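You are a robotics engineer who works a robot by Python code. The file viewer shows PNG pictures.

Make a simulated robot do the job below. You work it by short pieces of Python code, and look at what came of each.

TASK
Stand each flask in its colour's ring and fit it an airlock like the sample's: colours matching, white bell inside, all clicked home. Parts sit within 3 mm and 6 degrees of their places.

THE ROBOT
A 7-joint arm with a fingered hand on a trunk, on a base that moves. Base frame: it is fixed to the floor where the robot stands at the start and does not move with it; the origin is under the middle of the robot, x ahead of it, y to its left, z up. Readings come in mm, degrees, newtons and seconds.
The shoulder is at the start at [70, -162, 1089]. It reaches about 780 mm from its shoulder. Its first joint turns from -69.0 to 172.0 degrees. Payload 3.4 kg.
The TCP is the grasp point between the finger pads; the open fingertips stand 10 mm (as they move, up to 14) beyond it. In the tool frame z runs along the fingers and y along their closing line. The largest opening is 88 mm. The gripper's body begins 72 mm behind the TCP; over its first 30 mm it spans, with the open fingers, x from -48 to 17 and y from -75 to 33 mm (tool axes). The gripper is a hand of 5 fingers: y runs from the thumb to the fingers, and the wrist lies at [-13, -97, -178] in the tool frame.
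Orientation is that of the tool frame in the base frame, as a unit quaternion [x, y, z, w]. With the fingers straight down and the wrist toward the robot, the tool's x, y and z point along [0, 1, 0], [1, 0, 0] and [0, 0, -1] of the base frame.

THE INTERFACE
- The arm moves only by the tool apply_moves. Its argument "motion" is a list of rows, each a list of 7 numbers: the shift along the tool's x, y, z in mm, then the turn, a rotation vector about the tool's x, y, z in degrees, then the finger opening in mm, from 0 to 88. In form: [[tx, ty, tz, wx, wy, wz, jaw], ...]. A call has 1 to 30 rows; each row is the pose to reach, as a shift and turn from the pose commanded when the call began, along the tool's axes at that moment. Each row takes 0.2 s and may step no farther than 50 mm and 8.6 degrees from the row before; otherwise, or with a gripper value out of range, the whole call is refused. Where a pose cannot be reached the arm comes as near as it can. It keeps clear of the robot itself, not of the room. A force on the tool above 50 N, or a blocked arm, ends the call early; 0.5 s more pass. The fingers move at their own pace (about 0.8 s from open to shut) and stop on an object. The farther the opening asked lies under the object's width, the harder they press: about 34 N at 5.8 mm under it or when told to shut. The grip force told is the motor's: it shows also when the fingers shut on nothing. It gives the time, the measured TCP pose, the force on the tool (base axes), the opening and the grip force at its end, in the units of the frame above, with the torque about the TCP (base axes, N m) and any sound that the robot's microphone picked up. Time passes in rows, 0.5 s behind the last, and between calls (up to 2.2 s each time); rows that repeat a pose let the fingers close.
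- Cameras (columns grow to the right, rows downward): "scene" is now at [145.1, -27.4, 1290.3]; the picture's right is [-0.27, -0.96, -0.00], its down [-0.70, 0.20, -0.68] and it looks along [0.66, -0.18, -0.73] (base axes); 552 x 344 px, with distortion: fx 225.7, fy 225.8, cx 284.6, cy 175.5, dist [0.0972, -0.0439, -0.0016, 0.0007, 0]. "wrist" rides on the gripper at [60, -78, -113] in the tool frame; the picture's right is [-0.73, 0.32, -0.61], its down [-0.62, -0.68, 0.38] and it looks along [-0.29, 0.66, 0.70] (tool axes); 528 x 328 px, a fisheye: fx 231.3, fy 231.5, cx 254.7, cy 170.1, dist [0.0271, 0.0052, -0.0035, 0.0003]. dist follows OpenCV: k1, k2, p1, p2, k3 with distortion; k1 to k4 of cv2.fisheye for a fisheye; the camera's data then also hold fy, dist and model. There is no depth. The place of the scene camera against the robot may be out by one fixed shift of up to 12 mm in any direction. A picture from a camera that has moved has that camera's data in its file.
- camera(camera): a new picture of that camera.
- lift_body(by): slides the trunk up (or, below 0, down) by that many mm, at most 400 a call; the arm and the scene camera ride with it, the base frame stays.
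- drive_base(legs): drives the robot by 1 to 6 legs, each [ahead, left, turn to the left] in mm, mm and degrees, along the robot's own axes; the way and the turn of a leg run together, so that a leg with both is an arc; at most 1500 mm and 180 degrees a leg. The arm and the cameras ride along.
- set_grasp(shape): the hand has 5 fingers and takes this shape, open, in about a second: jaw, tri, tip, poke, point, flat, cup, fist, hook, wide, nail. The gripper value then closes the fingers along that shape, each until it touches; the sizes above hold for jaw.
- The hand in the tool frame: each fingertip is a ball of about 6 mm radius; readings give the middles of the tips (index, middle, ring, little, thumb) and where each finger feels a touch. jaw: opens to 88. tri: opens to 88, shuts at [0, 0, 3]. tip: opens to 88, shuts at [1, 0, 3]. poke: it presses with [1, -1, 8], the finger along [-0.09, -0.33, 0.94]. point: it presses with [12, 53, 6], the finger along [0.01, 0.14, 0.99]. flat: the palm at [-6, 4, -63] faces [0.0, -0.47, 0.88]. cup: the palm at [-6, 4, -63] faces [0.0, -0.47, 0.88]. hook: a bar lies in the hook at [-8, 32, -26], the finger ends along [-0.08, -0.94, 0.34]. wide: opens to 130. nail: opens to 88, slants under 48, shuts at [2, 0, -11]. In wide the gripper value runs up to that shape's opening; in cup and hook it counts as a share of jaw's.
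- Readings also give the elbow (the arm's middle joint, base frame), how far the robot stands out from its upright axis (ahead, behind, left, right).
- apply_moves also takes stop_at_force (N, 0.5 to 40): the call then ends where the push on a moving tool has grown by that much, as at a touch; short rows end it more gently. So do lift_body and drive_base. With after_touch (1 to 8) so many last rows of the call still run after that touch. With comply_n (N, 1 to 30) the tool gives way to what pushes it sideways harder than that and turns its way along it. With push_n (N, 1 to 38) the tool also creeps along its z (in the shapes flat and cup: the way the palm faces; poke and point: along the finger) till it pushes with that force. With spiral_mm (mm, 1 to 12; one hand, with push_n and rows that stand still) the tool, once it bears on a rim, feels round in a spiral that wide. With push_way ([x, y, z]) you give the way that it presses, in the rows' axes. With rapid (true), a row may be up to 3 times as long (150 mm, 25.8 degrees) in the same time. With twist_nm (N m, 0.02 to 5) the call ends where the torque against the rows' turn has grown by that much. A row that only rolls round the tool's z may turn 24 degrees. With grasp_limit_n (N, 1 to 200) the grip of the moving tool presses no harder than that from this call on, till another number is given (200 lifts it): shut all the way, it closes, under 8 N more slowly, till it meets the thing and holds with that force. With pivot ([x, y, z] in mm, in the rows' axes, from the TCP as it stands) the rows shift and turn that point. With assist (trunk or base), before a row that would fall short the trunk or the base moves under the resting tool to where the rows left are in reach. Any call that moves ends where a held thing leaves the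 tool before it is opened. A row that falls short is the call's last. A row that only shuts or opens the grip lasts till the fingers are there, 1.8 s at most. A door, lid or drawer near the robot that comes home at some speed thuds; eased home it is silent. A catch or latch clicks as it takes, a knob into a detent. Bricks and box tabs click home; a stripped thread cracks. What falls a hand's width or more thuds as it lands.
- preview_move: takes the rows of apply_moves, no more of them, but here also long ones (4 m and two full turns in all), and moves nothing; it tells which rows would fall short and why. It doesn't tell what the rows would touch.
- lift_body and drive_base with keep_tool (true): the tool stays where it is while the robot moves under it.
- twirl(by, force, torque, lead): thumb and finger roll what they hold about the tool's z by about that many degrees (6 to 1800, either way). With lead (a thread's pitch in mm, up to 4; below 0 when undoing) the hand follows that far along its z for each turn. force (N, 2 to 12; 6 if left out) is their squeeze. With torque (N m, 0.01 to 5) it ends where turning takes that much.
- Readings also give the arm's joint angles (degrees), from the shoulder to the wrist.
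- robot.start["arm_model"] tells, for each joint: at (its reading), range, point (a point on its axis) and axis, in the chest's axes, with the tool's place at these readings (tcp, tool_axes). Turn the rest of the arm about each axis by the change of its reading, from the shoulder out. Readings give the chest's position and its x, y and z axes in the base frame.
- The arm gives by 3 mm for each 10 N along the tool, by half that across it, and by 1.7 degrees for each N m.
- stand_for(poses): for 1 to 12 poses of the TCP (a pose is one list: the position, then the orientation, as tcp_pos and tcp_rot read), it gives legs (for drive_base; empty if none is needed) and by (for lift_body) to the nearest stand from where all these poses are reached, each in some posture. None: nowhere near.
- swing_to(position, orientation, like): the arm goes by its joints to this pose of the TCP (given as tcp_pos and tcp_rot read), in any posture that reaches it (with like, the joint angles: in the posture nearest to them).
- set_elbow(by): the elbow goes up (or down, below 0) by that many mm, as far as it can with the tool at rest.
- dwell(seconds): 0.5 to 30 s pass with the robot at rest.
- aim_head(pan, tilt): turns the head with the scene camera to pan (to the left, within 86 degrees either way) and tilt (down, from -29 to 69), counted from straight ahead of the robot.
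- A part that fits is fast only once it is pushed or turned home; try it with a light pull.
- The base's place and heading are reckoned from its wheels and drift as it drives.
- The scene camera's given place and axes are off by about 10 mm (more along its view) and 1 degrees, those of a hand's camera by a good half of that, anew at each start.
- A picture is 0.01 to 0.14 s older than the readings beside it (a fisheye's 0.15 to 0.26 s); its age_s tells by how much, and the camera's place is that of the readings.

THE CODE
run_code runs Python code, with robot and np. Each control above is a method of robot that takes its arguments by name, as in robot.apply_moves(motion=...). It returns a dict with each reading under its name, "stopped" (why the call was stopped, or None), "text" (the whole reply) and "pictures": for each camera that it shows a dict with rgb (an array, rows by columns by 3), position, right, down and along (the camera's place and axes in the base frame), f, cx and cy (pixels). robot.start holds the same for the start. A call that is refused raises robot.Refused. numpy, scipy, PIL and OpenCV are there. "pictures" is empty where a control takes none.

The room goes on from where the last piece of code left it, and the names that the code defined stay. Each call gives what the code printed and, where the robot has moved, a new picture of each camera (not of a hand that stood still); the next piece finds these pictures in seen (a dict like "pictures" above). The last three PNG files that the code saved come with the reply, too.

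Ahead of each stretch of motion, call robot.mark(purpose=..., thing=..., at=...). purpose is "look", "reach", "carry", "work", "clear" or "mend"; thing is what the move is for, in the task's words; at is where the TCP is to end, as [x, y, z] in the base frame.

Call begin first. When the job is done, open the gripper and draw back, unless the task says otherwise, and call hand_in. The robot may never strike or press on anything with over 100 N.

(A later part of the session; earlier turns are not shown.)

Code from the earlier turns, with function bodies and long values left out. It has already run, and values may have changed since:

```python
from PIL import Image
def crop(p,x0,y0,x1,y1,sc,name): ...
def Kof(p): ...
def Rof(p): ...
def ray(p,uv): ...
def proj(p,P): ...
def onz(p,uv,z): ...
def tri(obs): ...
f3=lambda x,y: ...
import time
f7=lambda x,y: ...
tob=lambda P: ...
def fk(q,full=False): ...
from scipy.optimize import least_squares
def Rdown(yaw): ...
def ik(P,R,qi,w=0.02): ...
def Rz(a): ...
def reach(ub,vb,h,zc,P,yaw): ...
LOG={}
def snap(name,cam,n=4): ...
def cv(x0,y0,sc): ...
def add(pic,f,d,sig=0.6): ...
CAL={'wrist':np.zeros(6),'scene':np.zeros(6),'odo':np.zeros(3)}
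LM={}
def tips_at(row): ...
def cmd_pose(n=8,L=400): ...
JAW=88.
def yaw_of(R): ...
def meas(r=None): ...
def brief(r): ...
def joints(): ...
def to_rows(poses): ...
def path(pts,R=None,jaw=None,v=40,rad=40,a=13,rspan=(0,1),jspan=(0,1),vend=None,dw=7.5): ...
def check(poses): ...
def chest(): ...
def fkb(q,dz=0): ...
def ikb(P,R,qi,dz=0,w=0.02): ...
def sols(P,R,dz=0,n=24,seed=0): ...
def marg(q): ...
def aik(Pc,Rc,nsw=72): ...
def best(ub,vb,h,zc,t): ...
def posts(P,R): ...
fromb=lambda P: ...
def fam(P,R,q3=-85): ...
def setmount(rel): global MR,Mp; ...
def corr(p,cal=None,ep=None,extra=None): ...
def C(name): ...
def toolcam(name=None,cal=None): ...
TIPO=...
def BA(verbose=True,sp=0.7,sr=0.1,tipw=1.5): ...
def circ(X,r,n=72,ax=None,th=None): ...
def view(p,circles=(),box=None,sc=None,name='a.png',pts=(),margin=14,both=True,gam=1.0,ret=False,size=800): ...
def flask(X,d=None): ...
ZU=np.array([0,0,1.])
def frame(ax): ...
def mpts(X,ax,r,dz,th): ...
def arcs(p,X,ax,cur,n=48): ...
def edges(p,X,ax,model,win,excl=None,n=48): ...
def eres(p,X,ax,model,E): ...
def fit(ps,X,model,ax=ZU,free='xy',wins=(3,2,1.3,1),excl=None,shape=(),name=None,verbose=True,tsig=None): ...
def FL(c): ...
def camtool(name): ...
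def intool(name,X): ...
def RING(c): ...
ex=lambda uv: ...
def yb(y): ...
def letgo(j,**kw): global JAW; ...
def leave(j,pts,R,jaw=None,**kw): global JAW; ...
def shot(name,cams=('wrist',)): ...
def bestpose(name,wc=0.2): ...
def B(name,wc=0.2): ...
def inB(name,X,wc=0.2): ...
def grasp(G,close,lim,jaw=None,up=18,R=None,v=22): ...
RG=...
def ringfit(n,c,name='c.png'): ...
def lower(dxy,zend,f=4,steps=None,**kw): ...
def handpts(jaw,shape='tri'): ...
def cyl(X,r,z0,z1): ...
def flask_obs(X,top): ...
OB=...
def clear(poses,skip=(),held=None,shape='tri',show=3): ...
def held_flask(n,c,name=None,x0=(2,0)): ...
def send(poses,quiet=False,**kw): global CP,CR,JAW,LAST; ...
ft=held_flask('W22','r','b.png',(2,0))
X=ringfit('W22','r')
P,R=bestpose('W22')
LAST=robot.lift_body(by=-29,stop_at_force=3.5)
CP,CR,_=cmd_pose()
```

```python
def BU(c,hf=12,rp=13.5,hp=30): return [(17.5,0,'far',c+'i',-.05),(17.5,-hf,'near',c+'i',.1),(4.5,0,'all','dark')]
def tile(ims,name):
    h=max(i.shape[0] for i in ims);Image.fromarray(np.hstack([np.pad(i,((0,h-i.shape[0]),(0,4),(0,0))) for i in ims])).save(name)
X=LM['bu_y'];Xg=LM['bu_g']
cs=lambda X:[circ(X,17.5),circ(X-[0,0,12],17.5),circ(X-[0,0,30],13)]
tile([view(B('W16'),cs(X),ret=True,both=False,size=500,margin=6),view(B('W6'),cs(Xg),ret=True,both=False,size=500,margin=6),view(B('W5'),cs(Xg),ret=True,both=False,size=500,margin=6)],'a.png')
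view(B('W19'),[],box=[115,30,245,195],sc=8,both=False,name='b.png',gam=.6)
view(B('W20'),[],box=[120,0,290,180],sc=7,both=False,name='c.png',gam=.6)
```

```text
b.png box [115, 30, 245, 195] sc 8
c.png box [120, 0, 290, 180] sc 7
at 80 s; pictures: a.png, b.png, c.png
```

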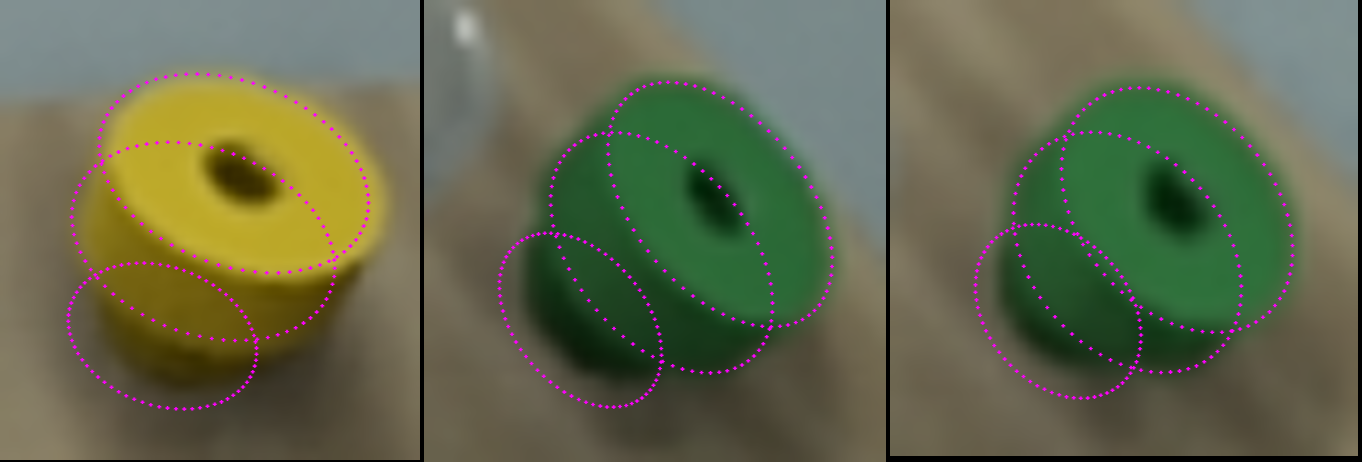

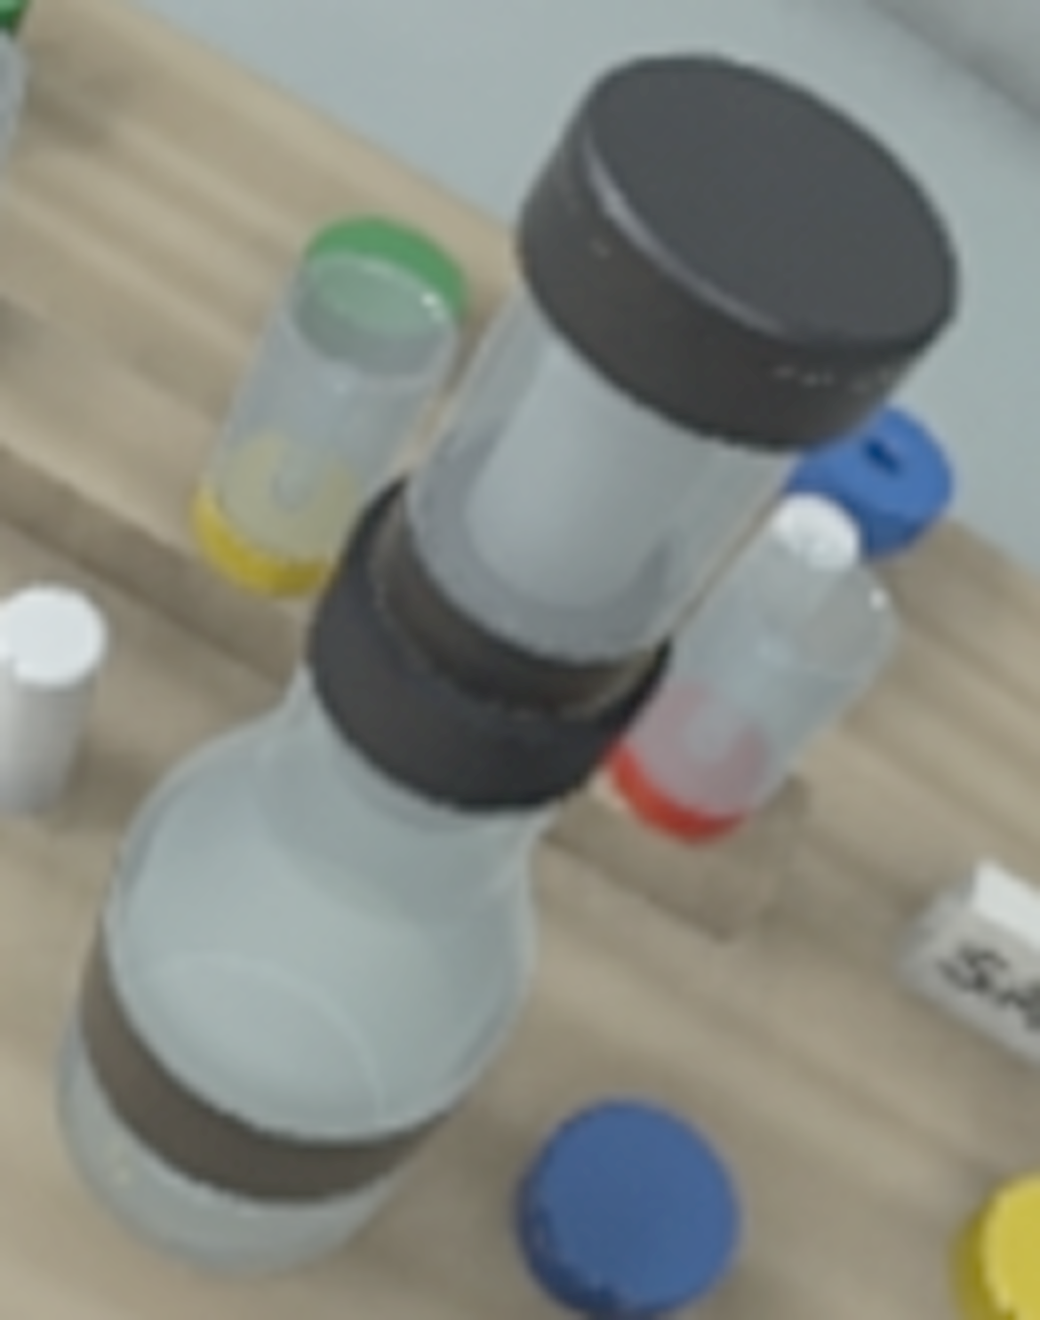

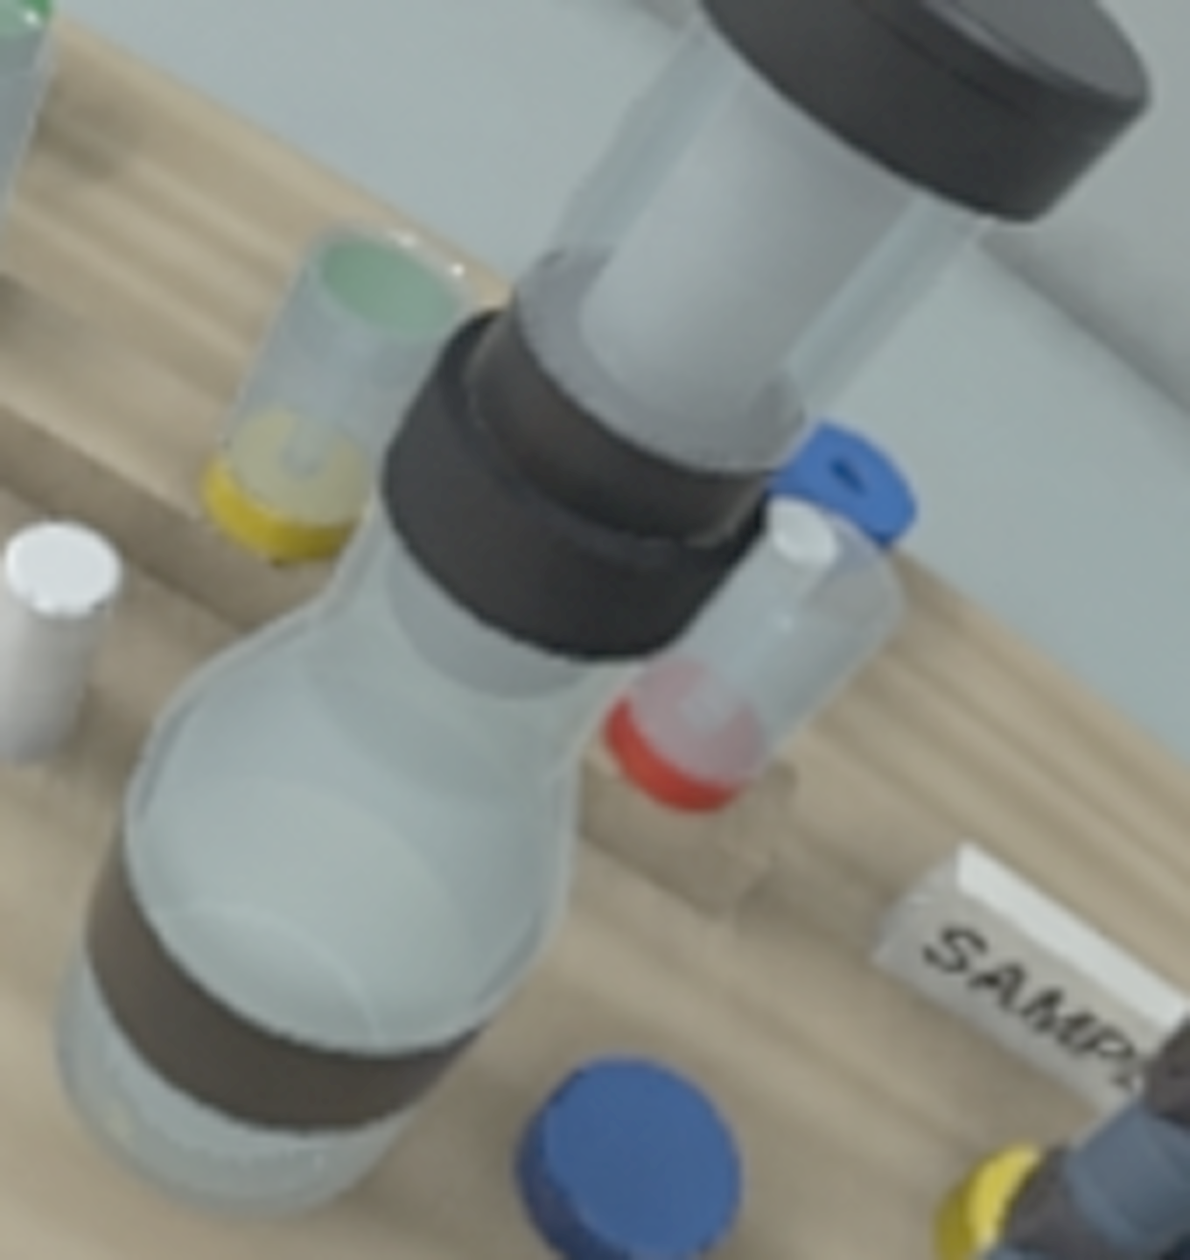

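```python
def BU(c,r=17.8,hf=13,rh=4.5): return [(r,0,'far',c+'i',-.05),(r,0,'near','step',.1),(rh,0,'all','dark')]
def CAP(c,r=16.5,h=14): return [(r,0,'far',c+'i',-.05),(r,-h,'near',c+'i',.1)]
def BE(r=8.3): return [(r,0,'all','light')]
def TU(c,r=14.5,zb=-47,hb=8): return [(r-.7,0,'all','ridge'),(r,zb,'near',c+'o',.2),(r,zb-hb,'near',c+'i',.2)]
W=(4,3,2,1.3,1)
print('bungs')
for k,ns in [('bu_y',['W3','W4','W5','W6','W15','W16']),('bu_g',['W3','W4','W5','W6'])]:
    X,_,m=fit([B(n) for n in ns],LM[k],BU(k[-1]),free='xyz',shape=[((0,1),0),(2,0)],wins=W,name='a.png' if k=='bu_y' else None)
X,_,m=fit([B(n) for n in ['W11','W12']],[702,-438,797],BU('b'),free='xy',shape=[((0,1),0),(2,0)],wins=(6,)+W)
print('caps')
for k,ns in [('cap_r',['W15','W16','W19','W20']),('cap_g',['W3','W4','W5','W6']),('cap_b',['W19','W20'])]:
    X,_,m=fit([B(n) for n in ns],LM[k],CAP(k[-1]),free='xyz',shape=[((0,1),0),(1,1)],wins=W,name='b.png' if k=='cap_r' else None)
print('bells')
for k,ns in [('be3',['W4','W15','W16','W19','W20']),('be1',['W3','W11','W12']),('be4',['W4','W11','W12'])]:
    X,_,m=fit([B(n) for n in ns],LM[k],BE(),free='xyz',shape=[(0,0)],wins=W)
print('tubes')
for k,ns in [('tu_b',['W4','W5','W6','W15','W19']),('tu_g',['W4','W5','W15','W19'])]:
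    X,_,m=fit([B(n) for n in ns],LM[k],TU(k[-1]),free='xyz',shape=[(0,0),((1,2),0),(1,1),(2,1)],wins=W,name='c.png' if k=='tu_b' else None)
```

```text
bungs
fit [ 557.75 -123.03  796.41] tilt  n 547 med 0.38 sd [0.1  0.07 0.21 0.07 0.06] [(np.float64(18.17), 0), (np.float64(18.17), 0), (np.float64(4.38), 0)]
fit [ 740.48 -215.46  798.2 ] tilt  n 373 med 0.29 sd [0.34 0.19 0.37 0.12 0.13] [(np.float64(17.87), 0), (np.float64(17.87), 0), (np.float64(4.08), 0)]
fit [ 704.81 -437.01  797.  ] tilt  n 184 med 0.21 sd [0.07 0.07 0.09 0.06] [(np.float64(18.57), 0), (np.float64(18.57), 0), (np.float64(4.73), 0)]
caps
fit [ 474.41 -235.79  778.85] tilt  n 180 med 0.39 sd [0.27 0.18 0.82 0.16 1.15] [(np.float64(18.11), 0), (np.float64(18.11), np.float64(-11.88))]
fit [ 714.35 -328.16  782.42] tilt  n 180 med 0.21 sd [0.5  0.52 0.66 0.3  0.81] [(np.float64(17.17), 0), (np.float64(17.17), np.float64(-13.12))]
fit [ 527.11 -404.88  780.79] tilt  n 94 med 0.10 sd [0.78 0.66 1.43 0.2  0.69] [(np.float64(17.9), 0), (np.float64(17.9), np.float64(-11.71))]
bells
fit [ 578.46 -290.72  807.4 ] tilt  n 227 med 0.29 sd [0.26 0.11 0.26 0.09] [(np.float64(8.88), 0)]
fit [ 723.72 -373.38  807.02] tilt  n 128 med 0.23 sd [0.18 0.13 0.56 0.06] [(np.float64(8.61), 0)]
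fit [ 663.28 -417.61  809.5 ] tilt  n 121 med 0.23 sd [0.08 0.11 0.79 0.07] [(np.float64(8.65), 0)]
tubes
fit [ 677.43 -156.94  839.61] tilt  n 358 med 0.35 sd [0.29 0.1  0.31 0.1  0.24 0.39 0.42] [(np.float64(13.74), 0), (np.float64(14.19), np.float64(-42.62)), (np.float64(14.19), np.float64(-51.81))]
fit [ 654.53 -239.77  839.17] tilt  n 300 med 0.28 sd [0.26 0.11 0.25 0.11 0.38 0.63 0.71] [(np.float64(13.69), 0), (np.float64(15.77), np.float64(-40.74)), (np.float64(15.77), np.float64(-50.17))]
at 80 s; pictures: b.png
```

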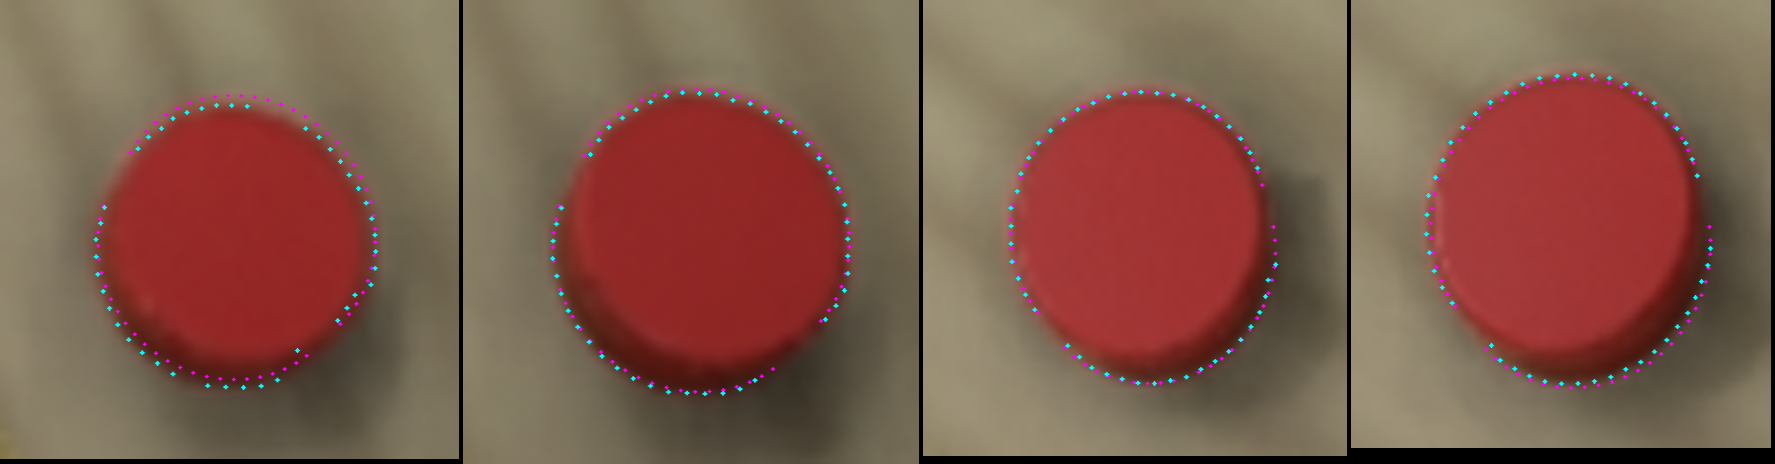

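```python
SHP={'bu_z':797.,'bu_r':18.1,'bu_h':4.4,'cap_z':781.,'cap_r':17.8,'cap_d':-12.5,'be_z':807.5,'be_r':8.7,'tu_z':839.4,'tu_r':13.7,'tu_rb':14.5,'tu_d1':-42.3,'tu_d2':-51.5,
 'fl_z':885.2,'fl_r':15.04,'fl_rb':27.45,'fl_d1':-59.,'fl_d2':-83.3,'rg_z':800.,'rg_r':34.1,'rg_d':-24.,'rg_ri':29.8,'fr_z':894.2}
def MOD(k,S=None):
    S=S or SHP;c=k[-1]
    if k[:2]=='bu': return S['bu_z'],[(S['bu_r'],0,'far',c+'i',-.05),(S['bu_r'],0,'near','step',.1),(S['bu_h'],0,'all','dark')]
    if k[:2]=='ca': return S['cap_z'],[(S['cap_r'],0,'far',c+'i',-.05),(S['cap_r'],S['cap_d'],'near',c+'i',.1)]
    if k[:2]=='be': return S['be_z'],[(S['be_r'],0,'all','light')]
    if k[:2]=='tu': return S['tu_z'],[(S['tu_r'],0,'all','ridge'),(S['tu_rb'],S['tu_d1'],'near',c+'o',.2),(S['tu_rb'],S['tu_d2'],'near',c+'i',.2)]
    if k[:2] in('fl','fr'): return S[k[:2]+'_z'],[(S['fl_r'],0,'all','ridge'),(S['fl_rb'],S['fl_d1'],'near',c+'o',.25),(S['fl_rb'],S['fl_d2'],'near',c+'i',.25)]
    if k[:2]=='rg': return S['rg_z'],[(S['rg_r'],0,'far',c+'i',-.05),(S['rg_r'],S['rg_d'],'near',c+'i',.1),(S['rg_ri'],0,'near',c+'o',.3)]
XY={k:np.array(v[:2],float) for k,v in LM.items() if k[:2] in('bu','ca','be','tu','fl')}
XY.update(bu_b=np.array([704.8,-437.]),be1=np.array([723.7,-373.4]),be4=np.array([663.3,-417.6]),be2=np.array([655.,-372.5]),cap_b=np.array([527,-404.9]),cap_y=np.array([537.,-490.]),cap_r=np.array([474.4,-235.8]),tu_b=np.array([677.4,-157]),tu_g=np.array([654.5,-239.8]),tu_y=np.array([631.3,-322.3]),tu_r=np.array([608,-405.]))
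for c in 'bgyr': XY['rg_'+c]=RG[c][:2].copy();XY['fr_'+c]=RG[c][:2].copy()
EOBS={}
def eobs(n,k,wins=(5,4,3,2,1.3,1),sel=None,excl=None):
    z,m=MOD(k);p=B(n)
    if sel is not None: m=[x if i in sel else (x[0],x[1],'near',x[3],2) for i,x in enumerate(m)]
    X,_,_=fit(p,[*XY[k],z],m,free='xy',wins=wins,verbose=False,excl=excl)
    X2,_,_=fit(p,X,m,free='xyz',wins=(1.3,1),verbose=False,excl=excl)
    if abs(X2[2]-z)>15: X2=X
    E=edges(p,X2,ZU,m,1.0,excl);r=eres(p,X2,ZU,m,E);EOBS[(n,k)]=E
    return '%s:%s(%.1f,%.1f|%d %.2f)'%(n,k,*(X[:2]-XY[k]),len(E),np.median(abs(r)))
LIST={'W3':'bu_y bu_g cap_g be1 rg_b rg_g rg_y','W4':'bu_y bu_g cap_g be3 be4 fl_y rg_b rg_g tu_b tu_g tu_r fl_g','W5':'bu_y bu_g cap_g fl_y rg_b rg_g tu_b tu_g','W6':'bu_y bu_g fl_y rg_b tu_b','W7':'bu_y bu_g rg_b tu_b',
'W8':'rg_r','W9':'rg_r','W10':'rg_r','W11':'bu_b be1 be2 be4 fl_g','W12':'bu_b be1 be2 be4','W13':'rg_r fr_y rg_b','W14':'rg_r fr_y','W15':'bu_y cap_r be3 fl_b fl_r rg_b tu_b tu_g','W16':'bu_y cap_r be3 fl_r tu_b tu_g','W17':'fr_y fr_g','W18':'fr_y fr_g',
'W19':'cap_r cap_b cap_y be3 fl_r tu_b tu_g tu_y tu_r','W20':'cap_r cap_b be3 tu_y tu_r'}
for n,ks in LIST.items(): print(' '.join(eobs(n,k) for k in ks.split()))
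```

```text
W3:bu_y(0.1,-0.3|96 0.15) W3:bu_g(0.1,-0.8|93 0.11) W3:cap_g(1.1,-2.5|47 0.08) W3:be1(-3.4,-0.0|48 0.08) W3:rg_b(0.7,0.0|58 0.16) W3:rg_g(0.3,-2.8|61 0.37) W3:rg_y(0.9,-0.9|65 0.08)
W4:bu_y(-0.6,0.1|95 0.17) W4:bu_g(-0.4,-0.4|95 0.16) W4:cap_g(1.0,-2.6|48 0.10) W4:be3(-0.9,0.2|48 0.06) W4:be4(-3.9,-2.0|48 0.12) W4:fl_y(-0.3,0.8|80 0.17) W4:rg_b(0.1,0.6|61 0.24) W4:rg_g(0.7,-2.3|60 0.30) W4:tu_b(-0.6,-0.7|77 0.22) W4:tu_g(-1.0,0.3|81 0.20) W4:tu_r(-2.0,1.0|84 0.13) W4:fl_g(-3.5,-4.9|76 0.18)
W5:bu_y(0.7,0.5|93 0.14) W5:bu_g(1.0,0.6|94 0.23) W5:cap_g(2.7,-1.6|46 0.12) W5:fl_y(1.0,1.5|81 0.13) W5:rg_b(1.1,1.3|65 0.10) W5:rg_g(1.3,1.1|65 0.12) W5:tu_b(0.8,0.1|80 0.16) W5:tu_g(0.1,0.8|74 0.18)
W6:bu_y(0.7,0.5|82 0.19) W6:bu_g(0.6,0.7|94 0.30) W6:fl_y(1.1,1.9|77 0.19) W6:rg_b(1.2,0.9|65 0.12) W6:tu_b(0.1,0.1|77 0.10)
W7:bu_y(-0.7,0.3|84 0.17) W7:bu_g(-0.8,0.5|94 0.39) W7:rg_b(-0.2,0.4|65 0.12) W7:tu_b(-1.3,-0.2|77 0.15)
W8:rg_r(0.3,-0.1|60 0.11)
W9:rg_r(-0.6,0.5|60 0.12)
W10:rg_r(0.3,-0.4|61 0.12)
W11:bu_b(0.2,-0.2|94 0.18) W11:be1(-0.1,0.2|46 0.05) W11:be2(-0.3,2.2|48 0.17) W11:be4(-0.1,0.1|48 0.07) W11:fl_g(-0.0,-0.0|74 0.17)
W12:bu_b(0.3,-0.6|96 0.25) W12:be1(-0.3,-0.4|48 0.17) W12:be2(-0.3,1.6|47 0.20) W12:be4(-0.1,-0.3|48 0.10)
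W13:rg_r(0.2,-0.3|63 0.20) W13:fr_y(-1.7,0.1|78 0.21) W13:rg_b(-0.8,-0.6|38 0.16)
W14:rg_r(-0.8,-0.3|61 0.13) W14:fr_y(-2.9,-0.0|75 0.22)
W15:bu_y(0.2,-1.1|96 0.23) W15:cap_r(-1.9,-0.9|46 0.09) W15:be3(-1.1,-0.7|48 0.07) W15:fl_b(-0.7,-0.3|79 0.22) W15:fl_r(-0.7,-0.1|81 0.31) W15:rg_b(1.8,0.4|51 0.15) W15:tu_b(-0.0,-2.0|58 0.13) W15:tu_g(-0.9,-0.5|83 0.19)
W16:bu_y(1.0,-1.2|95 0.33) W16:cap_r(-1.2,-0.7|46 0.08) W16:be3(-0.5,-0.4|48 0.08) W16:fl_r(-0.1,0.5|73 0.21) W16:tu_b(1.1,1.2|59 0.11) W16:tu_g(0.3,-0.6|68 0.18)
W17:fr_y(-1.7,0.8|66 0.16) W17:fr_g(-2.2,1.4|75 0.26)
W18:fr_y(-2.0,-0.8|63 0.23) W18:fr_g(-2.5,0.4|72 0.30)
W19:cap_r(-0.5,-0.4|46 0.10) W19:cap_b(0.1,-0.2|47 0.09) W19:cap_y(-4.0,0.2|48 0.09) W19:be3(0.9,-0.8|46 0.13) W19:fl_r(1.0,-0.0|79 0.23) W19:tu_b(1.3,-0.0|60 0.11) W19:tu_g(0.6,-0.6|85 0.12) W19:tu_y(0.6,0.9|82 0.14) W19:tu_r(0.5,1.8|79 0.21)
W20:cap_r(-0.2,-0.0|47 0.12) W20:cap_b(0.3,0.1|47 0.09) W20:be3(0.7,-0.5|48 0.13) W20:tu_y(0.5,1.4|77 0.29) W20:tu_r(0.9,2.0|72 0.12)
at 80 s; pictures: none, as the robot has not moved
```

```python
PE={}
def EBA(sp=0.6,sr=0.1,tipw=2.0,sig=0.9,show=True):
    pics=sorted({n for n,k in EOBS});objs=sorted({k for n,k in EOBS});sk=list(SHP);m=len(pics)
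    base={}
    for n in pics:
        P,R=bestpose(n,0.1);p=dict(LOG[n]);Rc=MR@R.T;p.update(position=P+R@Mp,right=Rc[0],down=Rc[1],along=Rc[2]);base[n]=p
    dat={n:[(k,np.array([e[0] for e in E]),np.array([e[1] for e in E]),np.array([e[2] for e in E]),np.array([e[3] for e in E])) for (n2,k),E in EOBS.items() if n2==n and len(E)] for n in pics}
    s0=np.array([SHP[k] for k in sk]);x0=np.r_[CAL['wrist'],s0,np.concatenate([XY[k] for k in objs]),np.zeros(6*m)];i1=6+len(sk);i2=i1+2*len(objs)
    def f(x):
        cal={'wrist':x[:6]};S=dict(zip(sk,x[6:i1]));xy=dict(zip(objs,x[i1:i2].reshape(-1,2)));E=x[i2:].reshape(-1,6);res=[]
        md={k:MOD(k,S) for k in objs};md={k:(z,np.array([c[:2] for c in mm],float)) for k,(z,mm) in md.items()}
        for j,n in enumerate(pics):
            p=corr(base[n],cal,None,E[j]);Ps=[]
            for k,ci,th,uv,N in dat[n]:
                z,a=md[k];Ps.append(np.c_[xy[k][0]+a[ci,0]*np.cos(th),xy[k][1]+a[ci,0]*np.sin(th),z+a[ci,1]])
            r=((proj(p,np.vstack(Ps))-np.vstack([d[3] for d in dat[n]]))*np.vstack([d[4] for d in dat[n]])).sum(1)
            res.append(np.sign(r)*np.sqrt(np.log1p((r/.4)**2))*.4/sig)
        res+=[x[:3]/3.5,x[3:6]/.4,(E/[sp,sp,sp,sr,sr,sr]).ravel(),(x[6:i1]-s0)/5,[(S['fr_z']-S['fl_z']-9)/.7]]
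        res.append(((proj(toolcam(cal=cal),[a for a,b in TIPO])-[b for a,b in TIPO])/tipw).ravel())
        return np.concatenate(res)
    r=least_squares(f,x0,max_nfev=25,x_scale='jac');x=r.x;sd=np.sqrt(np.diag(np.linalg.inv(r.jac.T@r.jac)))
    CAL['wrist']=x[:6];SHP.update(zip(sk,map(float,x[6:i1])));XY.update(zip(objs,x[i1:i2].reshape(-1,2)));PE.update(zip(pics,x[i2:].reshape(-1,6)))
    print('mount',x[:6],'sd',sd[:6],'rms',np.sqrt(np.mean(r.fun**2))*sig)
    if show:
        print({k:(round(SHP[k],1),round(float(s_),1)) for k,s_ in zip(sk,sd[6:i1])});print({k:XY[k].round(1).tolist() for k in objs});print('pose corr rms',np.sqrt(np.mean(x[i2:].reshape(-1,6)**2,0)))
t0=time.time();print(CAL['wrist']);EBA();print(time.time()-t0)
for k in['tu_b','tu_g','tu_y','tu_r','rg_b','rg_g','rg_y','rg_r']: print(k,tob([*XY[k],0]))
```

```text
[-5.36  0.17 -0.82 -0.48  0.11 -0.3 ]
mount [-3.97  0.76  0.93 -0.65  0.43 -0.19] sd [0.55 0.53 0.93 0.07 0.07 0.06] rms 0.25444619211323827
{'bu_z': (796.1, 1.0), 'bu_r': (18.1, 0.1), 'bu_h': (4.6, 0.1), 'cap_z': (780.9, 1.3), 'cap_r': (17.8, 0.1), 'cap_d': (-11.7, 0.6), 'be_z': (805.0, 1.0), 'be_r': (8.8, 0.1), 'tu_z': (838.0, 0.9), 'tu_r': (13.8, 0.1), 'tu_rb': (14.5, 0.2), 'tu_d1': (-42.0, 0.3), 'tu_d2': (-51.3, 0.3), 'fl_z': (884.3, 0.9), 'fl_r': (15.0, 0.1), 'fl_rb': (27.7, 0.2), 'fl_d1': (-59.3, 0.4), 'fl_d2': (-82.7, 0.4), 'rg_z': (800.6, 1.1), 'rg_r': (33.9, 0.1), 'rg_d': (-24.1, 0.4), 'rg_ri': (30.1, 0.2), 'fr_z': (892.5, 1.0)}
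{'be1': [723.2, -374.2], 'be2': [653.7, -371.6], 'be3': [580.9, -290.9], 'be4': [662.6, -419.2], 'bu_b': [704.3, -438.4], 'bu_g': [742.6, -215.7], 'bu_y': [558.2, -123.9], 'cap_b': [526.8, -404.5], 'cap_g': [715.8, -327.5], 'cap_r': [473.3, -236.9], 'cap_y': [533.0, -488.4], 'fl_b': [459.2, -309.7], 'fl_g': [664.2, -514.1], 'fl_r': [443.8, -393.3], 'fl_y': [578.2, -198.6], 'fr_g': [759.3, 132.4], 'fr_y': [785.5, 214.6], 'rg_b': [733.9, 50.0], 'rg_g': [759.4, 130.7], 'rg_r': [811.7, 296.2], 'rg_y': [785.3, 214.1], 'tu_b': [678.7, -157.7], 'tu_g': [655.4, -239.7], 'tu_r': [609.0, -403.2], 'tu_y': [632.2, -321.2]}
pose corr rms [0.34 0.24 0.25 0.03 0.04 0.03]
70.24279522895813
tu_b [695.76  38.1    0.  ]
tu_g [696.25 -47.16   0.  ]
tu_y [ 696.78 -131.89    0.  ]
tu_r [ 697.39 -217.06    0.  ]
rg_b [690.79 252.91   0.  ]
rg_g [692.72 337.52   0.  ]
rg_y [694.3  424.89   0.  ]
rg_r [696.71 511.13   0.  ]
at 80 s; pictures: none, as the robot has not moved
```

```python
for n,c,z in[('W7','y',884.3),('W12','g',884.3),('W16','b',884.3),('W20','r',884.3)]:
    P,R=bestpose(n);X,a,_=fit(B(n),[*P[:2],z],FL(c),free='xyt',wins=(6,4,3,2,1.3,1),verbose=False);print(n,inB(n,X-a*11),np.degrees(a[:2]))
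def P3(k): return np.array([*XY[k],MOD(k)[0]])
for c in 'bgyr': OB['fl_'+c]=flask_obs(XY['rg_'+c],893)
for k in XY:
    if k[:2] in('be','bu','ca','tu'): OB[k]=[cyl(XY[k],{'be':9,'bu':18.2,'ca':18,'tu':14.7}[k[:2]],767,MOD(k)[0]+.5)]
Rg=yb(35);H=P3('bu_y')+[0,0,88]
ps=leave(52,[CP+[0,0,58],fromb([600,250,935]),H],Rg,52,v=45,a=15,rad=[40,90],vend=9)
robot.mark(purpose='reach',thing='yellow bung',at=[558,-124,792])
if check(ps) and clear(ps,skip=('fl_r',))>15:
    send(ps,quiet=True)
    LAST=robot.lift_body(by=-50);CP,CR,_=cmd_pose();brief(LAST);joints();shot('24',('wrist','scene'))
    X,_,_=fit(B('W24'),P3('bu_y'),MOD('bu_y')[1],free='xy',wins=(5,4,3,2,1.3,1),name='b.png');print(bestpose('W24')[0],CP)
```

```text
W7 [0.99 1.92 2.53] [0.77 0.07]
W12 [2.78 0.81 2.69] [ 1.45 -0.01]
W16 [-2.88 -0.2   4.36] [ 0.3  -0.99]
W20 [1.35 1.14 2.22] [ 0.39 -0.45]
17 rows: every row is in reach
clearance [('fl_y', 38.0, 5, [-7.0, 32.0, 3.0]), ('fl_g', 39.0, 7, [-7.0, 32.0, 3.0]), ('fl_b', 46.6, 9, [-7.0, 32.0, 3.0])]
t 85.4 stop None | P [ 556.2 -124.9  832.7] err [-2.18 -0.87 -0.52] yaw 18.8 tilt [-0.25  0.04] F [0.6, 0.2, -0.2] M [0.01, -0.01, -0.02] gap 52.8 grip 0.0
   q [65.8, 91.5, -101.9, 136.6, 25.8, -38.9, 59.7] elbow [283.1, -343.3, 1139.1] chest [202.2, 117.9, 1153.5] base [165.1, 117.5, 4.0] tips [[6.5, 31.8, 3.2], [-7.6, 32.0, 2.8], [-21.3, -6.0, -47.2], [-29.9, -7.4, -51.9], [0.7, -32.7, 3.5]]
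fit [ 558.19 -122.86  796.13] tilt  n 81 med 0.31 sd [0.11 0.09] 
[ 557.59 -125.29  833.07] [ 558.38 -124.03  833.22]
at 85 s; pictures: scene, wrist, b.png
```

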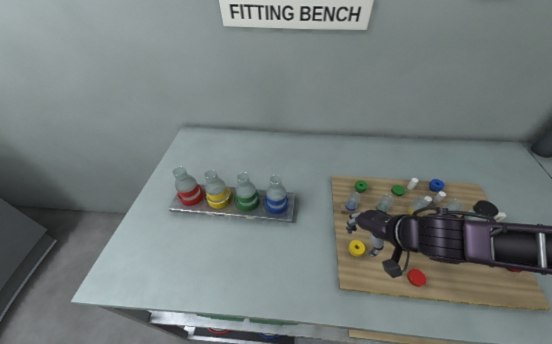

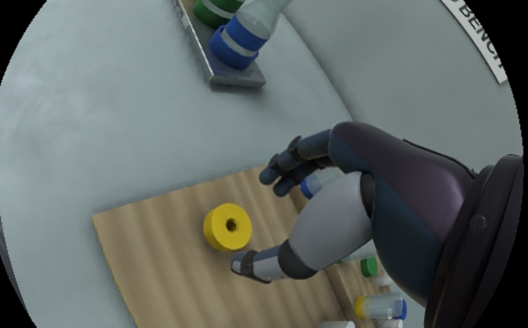

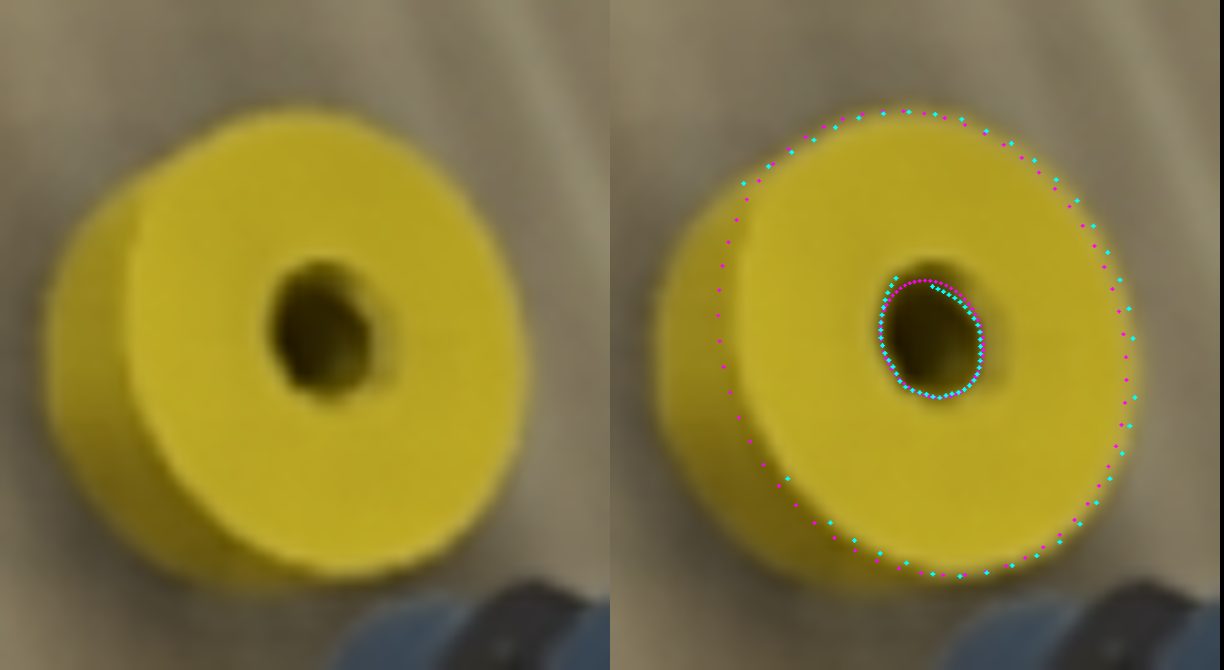

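```python
def BU(c,r=18,hf=-14): return [(r,0,'far',c+'i',-.05),(r,0,'near','dark2',.1),(r,hf,'near',c+'i',.1)]
def BU(c,r=18,hf=-14): return [(r,0,'far',c+'i',-.05),(r,0,'near','light',.1),(r,hf,'near',c+'i',.1)]
X,_,m=fit(B('W24'),[559,-124,796.1],BU('y'),free='xy',shape=[((0,1,2),0),(2,1)],wins=(4,3,2,1.3,1),name='b.png')
X,_,m=fit([B(n) for n in['W24','W5','W6','W15','W16']],[559,-124,796.1],BU('y'),free='xyz',shape=[((0,1,2),0),(2,1)],wins=(4,3,2,1.3,1))
```

```text
fit [ 559.14 -123.47  796.1 ] tilt  n 67 med 0.10 sd [0.09 0.08 0.06 0.37] [(np.float64(18.02), 0), (np.float64(18.02), 0), (np.float64(18.02), np.float64(-13.64))]
fit [ 558.99 -123.75  795.67] tilt  n 320 med 0.21 sd [0.1  0.06 0.17 0.05 0.25] [(np.float64(18.03), 0), (np.float64(18.03), 0), (np.float64(18.03), np.float64(-13.39))]
at 85 s; pictures: b.png
```

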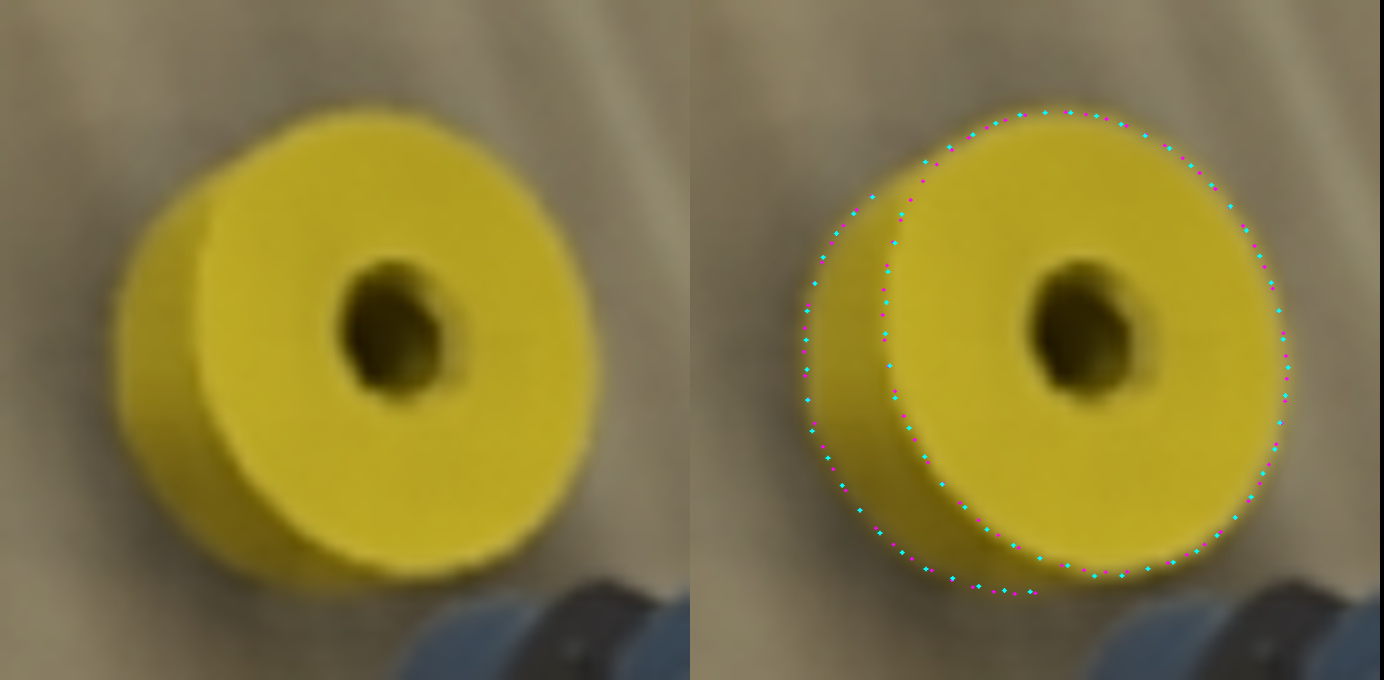

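```python
def BU(c,r=18,hf=-13.7): return [(r,0,'far',c+'i',-.05),(r,0,'near','light',.1),(r,hf,'near',c+'i',.1)]
GO=np.array([.3,.9,0])
G=np.array([559.1,-123.6,792.5])-CR@GO+[.4,.6,0]
grasp(G,15,18,jaw=50,up=18,v=18);joints();shot('25')
P,R=bestpose('W25');X,a,_=fit(B('W25'),[*(P+R@GO)[:2],796],BU('y'),free='xyt',wins=(5,4,3,2,1.3,1),name='b.png',tsig=4);print(inB('W25',X))
```

```text
6 rows: every row is in reach
t 88.6 stop None | P [ 558.6 -124.2  792.7] err [-0.14 -0.63  0.2 ] yaw 18.8 tilt [-0.25  0.04] F [0.2, 0.9, 0.3] M [0.01, -0.01, -0.02] gap 25.7 grip 17.8
    {'touch': [[7.4, 17.2, 2.8], [-6.3, 16.6, 3.0], None, None, [0.2, -17.2, 2.4]], "joints allow a turn about the tool's z of": [50.0, -10.0]}
   q [58.9, 86.4, -102.8, 131.1, 13.6, -36.4, 69.2] elbow [301.6, -342.3, 1119.6] chest [202.4, 117.8, 1153.5] base [165.1, 117.5, 4.0] tips [[8.2, 20.8, 2.6], [-7.9, 18.8, 2.9], [-21.2, -5.7, -53.6], [-30.4, -6.3, -58.4], [-0.4, -20.0, 2.8]]
fit [ 560.56 -122.86  796.  ] tilt [-0.57  1.02] n 51 med 0.22 sd [0.12 0.13 0.48 0.9 ] 
[ 0.42  2.06 -3.44]
at 89 s; pictures: scene, wrist, b.png
```

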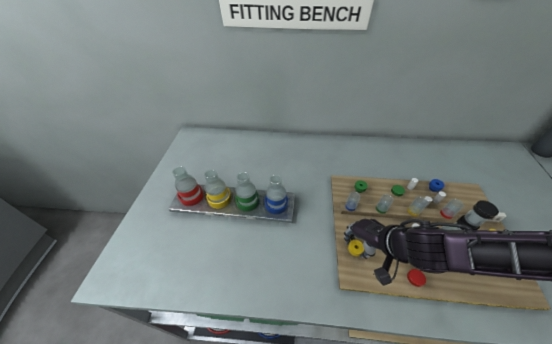

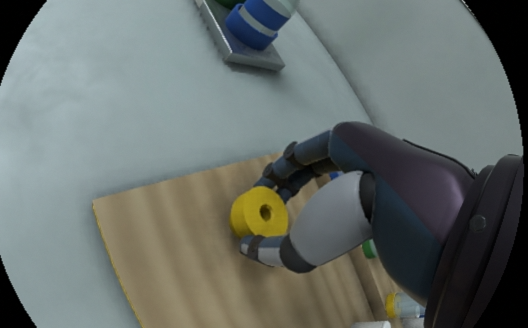

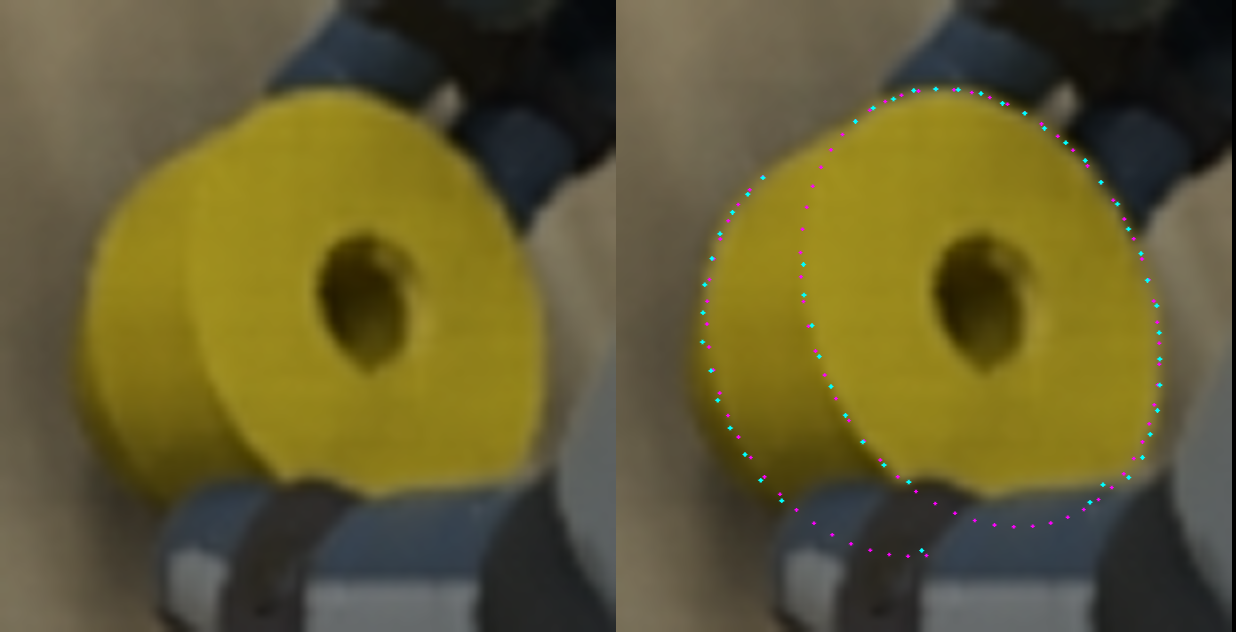

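```python
HB=np.array([[0,0,12,14]]+[[14*np.cos(a),14*np.sin(a),4,7] for a in np.arange(12)*np.pi/6])
hold=inB('W25',X)
Rr=yb(36);T=P3('fr_y')+[0,0,12+27]-Rr@hold;print(T)
ps=path([CP+[0,0,80],fromb([620,220,955]),T+[0,0,20],T],Rr,15,v=44,a=13,rad=[50,90,19],vend=5)
robot.mark(purpose='carry',thing='yellow bung',at=[float(T[0]),float(T[1]),903])
def thumb(uv): return uv[1]>232 and uv[0]>236
def held_fit(n,model,h0,name='b.png',free='xyt',tsig=3,wins=(4,3,2,1.3,1),excl=None):
    P,R=bestpose(n);X,a,_=fit(B(n),P+R@h0,model,ax=-R[:,2],free=free,wins=wins,name=name,tsig=tsig,excl=excl or thumb);print('held in tool',inB(n,X),'axis in tool',np.degrees(R.T@a)[:2]);return X,a
if check(ps) and clear(ps,skip=('bu_y',),held=HB)>8:
    send(ps);joints();shot('26',('wrist','scene'))
    Xh,ah=held_fit('W26',BU('y'),hold)
    Xt,_,_=fit(B('W26'),P3('fr_y'),MOD('fr_y')[1],free='xy',name='c.png',excl=lambda uv:uv[0]>229);print('pose',bestpose('W26')[0],'cmd',CP,'tip',Xh-ah*27,'target',Xt)
```

```text
[783.73 213.51 928.04]
18 rows: every row is in reach
clearance [('fl_y', 9.0, 17, [0.0, 0.0, 12.0]), ('fl_g', 33.4, 11, [0.0, 0.0, 12.0]), ('fl_b', 46.2, 9, [0.0, 0.0, 12.0])]
t 93.1 stop None | P [782.6 212.9 928. ] err [-1.13 -0.61 -0.04] yaw 19.5 tilt [-0.07 -0.09] F [-0.6, -0.5, 0.0] M [0.02, -0.02, 0.03] gap 25.6 grip 18.2
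    {'touch': [[6.9, 18.4, 2.6], [-6.0, 15.9, 1.9], None, None, [0.2, -17.1, 1.4]], "joints allow a turn about the tool's z of": [70.0, -70.0]}
   q [85.0, 15.8, -89.0, 84.2, 52.1, -67.7, 59.7] elbow [553.1, -70.7, 1123.6] chest [203.3, 121.3, 1154.0] base [165.1, 117.5, 4.0] tips [[8.2, 20.8, 2.6], [-7.9, 18.8, 2.9], [-21.1, -3.4, -54.3], [-30.9, -4.9, -59.6], [-0.4, -20.0, 2.8]]
fit [785.32 214.4  931.7 ] tilt [-0.69  0.66] n 36 med 0.12 sd [0.13 0.19 0.52 1.19] 
held in tool [ 0.51  2.16 -3.44] axis in tool [ 0.74 -0.54]
fit [783.82 215.78 892.48] tilt  n 52 med 0.18 sd [0.13 0.15] 
pose [783.45 213.19 928.26] cmd [783.73 213.51 928.04] tip [785.64 214.09 904.7 ] target [783.82 215.78 892.48]
at 93 s; pictures: scene, wrist, b.png, c.png
```

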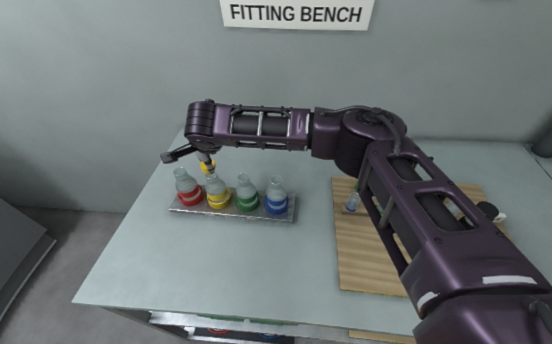

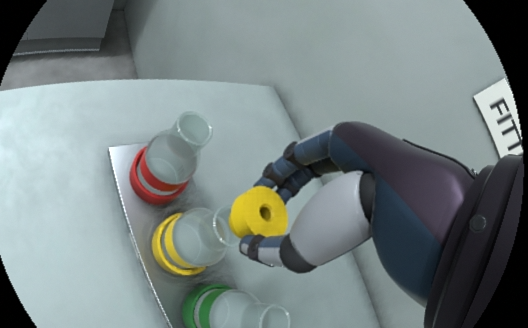

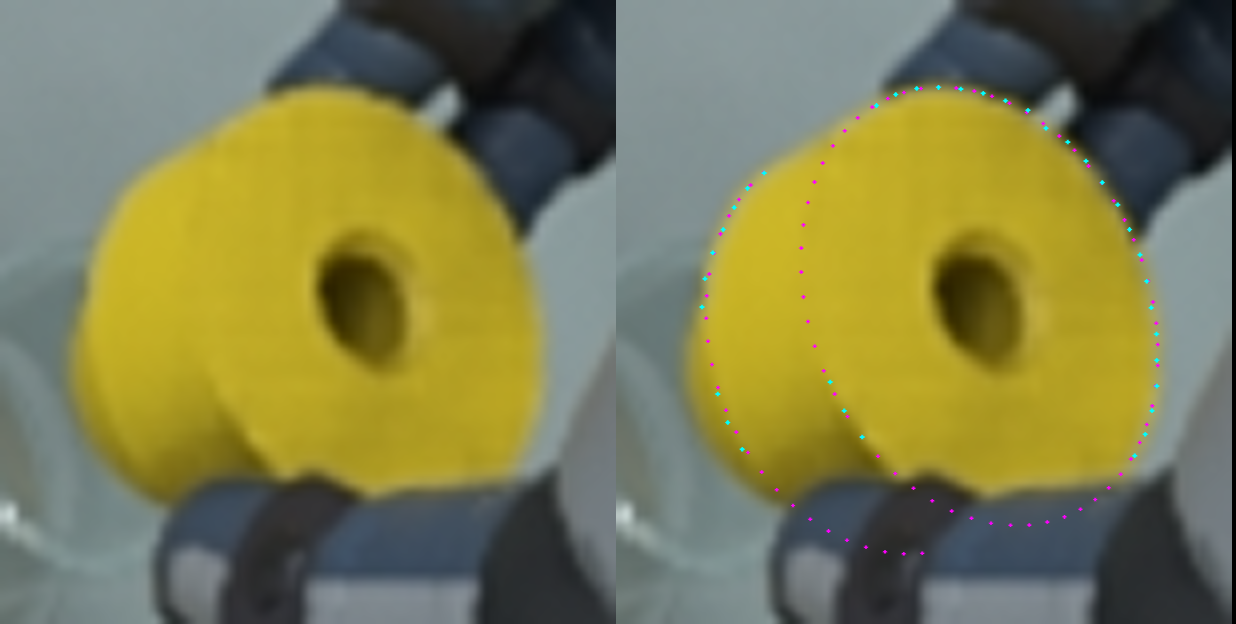

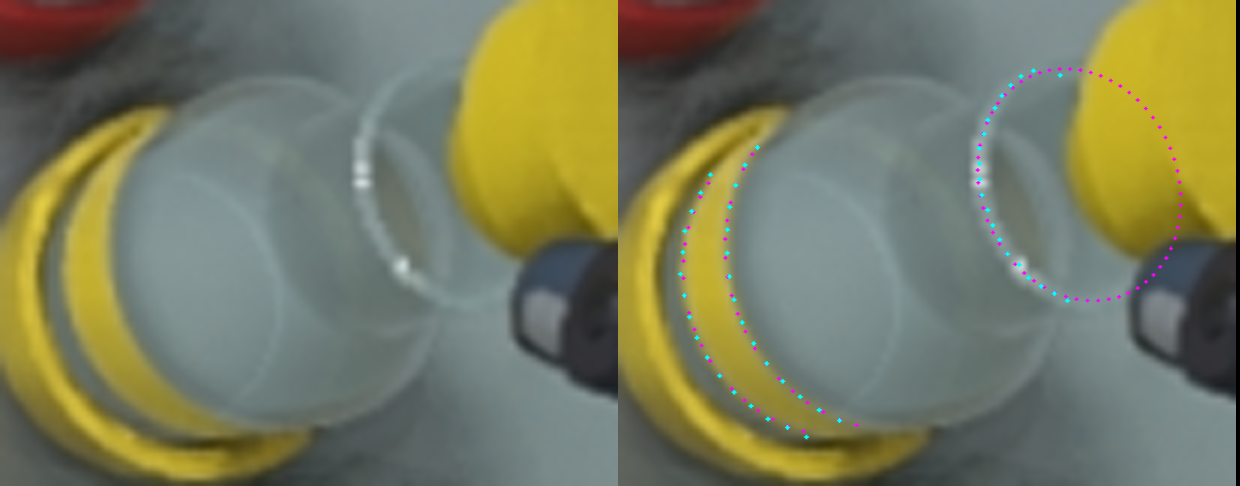

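```python
lower([-1.0,1.1],899,f=4,steps=[3,7,10,13,16,19,22,25,28]);print(CP);shot('27')
view(B('W27'),[],box=[190,160,320,270],sc=8,both=False,name='a.png')
```

```text
t 95.0 stop stopped in row 7: the force on the tool changed by as much as was asked; the commanded pose now lies on the row's line, as far along as the tool got | P [781.3 214.6 914.6] err [-1.37 -0.08  0.64] yaw 19.5 tilt [-0.44  0.17] F [0.1, 0.2, 0.9] M [0.01, 0.03, -0.02] gap 25.7 grip 18.5
    {'touch': [[7.5, 18.0, 2.8], [-6.3, 16.0, 2.6], None, None, [0.6, -17.3, 1.7]], "joints allow a turn about the tool's z of": [70.0, -70.0], 'stopped in row 7': "the force on the tool changed by as much as was asked; the commanded pose now lies on the row's line, as far along as the tool got"}
[782.67 214.68 913.96]
a.png box [190, 160, 320, 270] sc 8
at 95 s; pictures: scene, wrist, a.png
```

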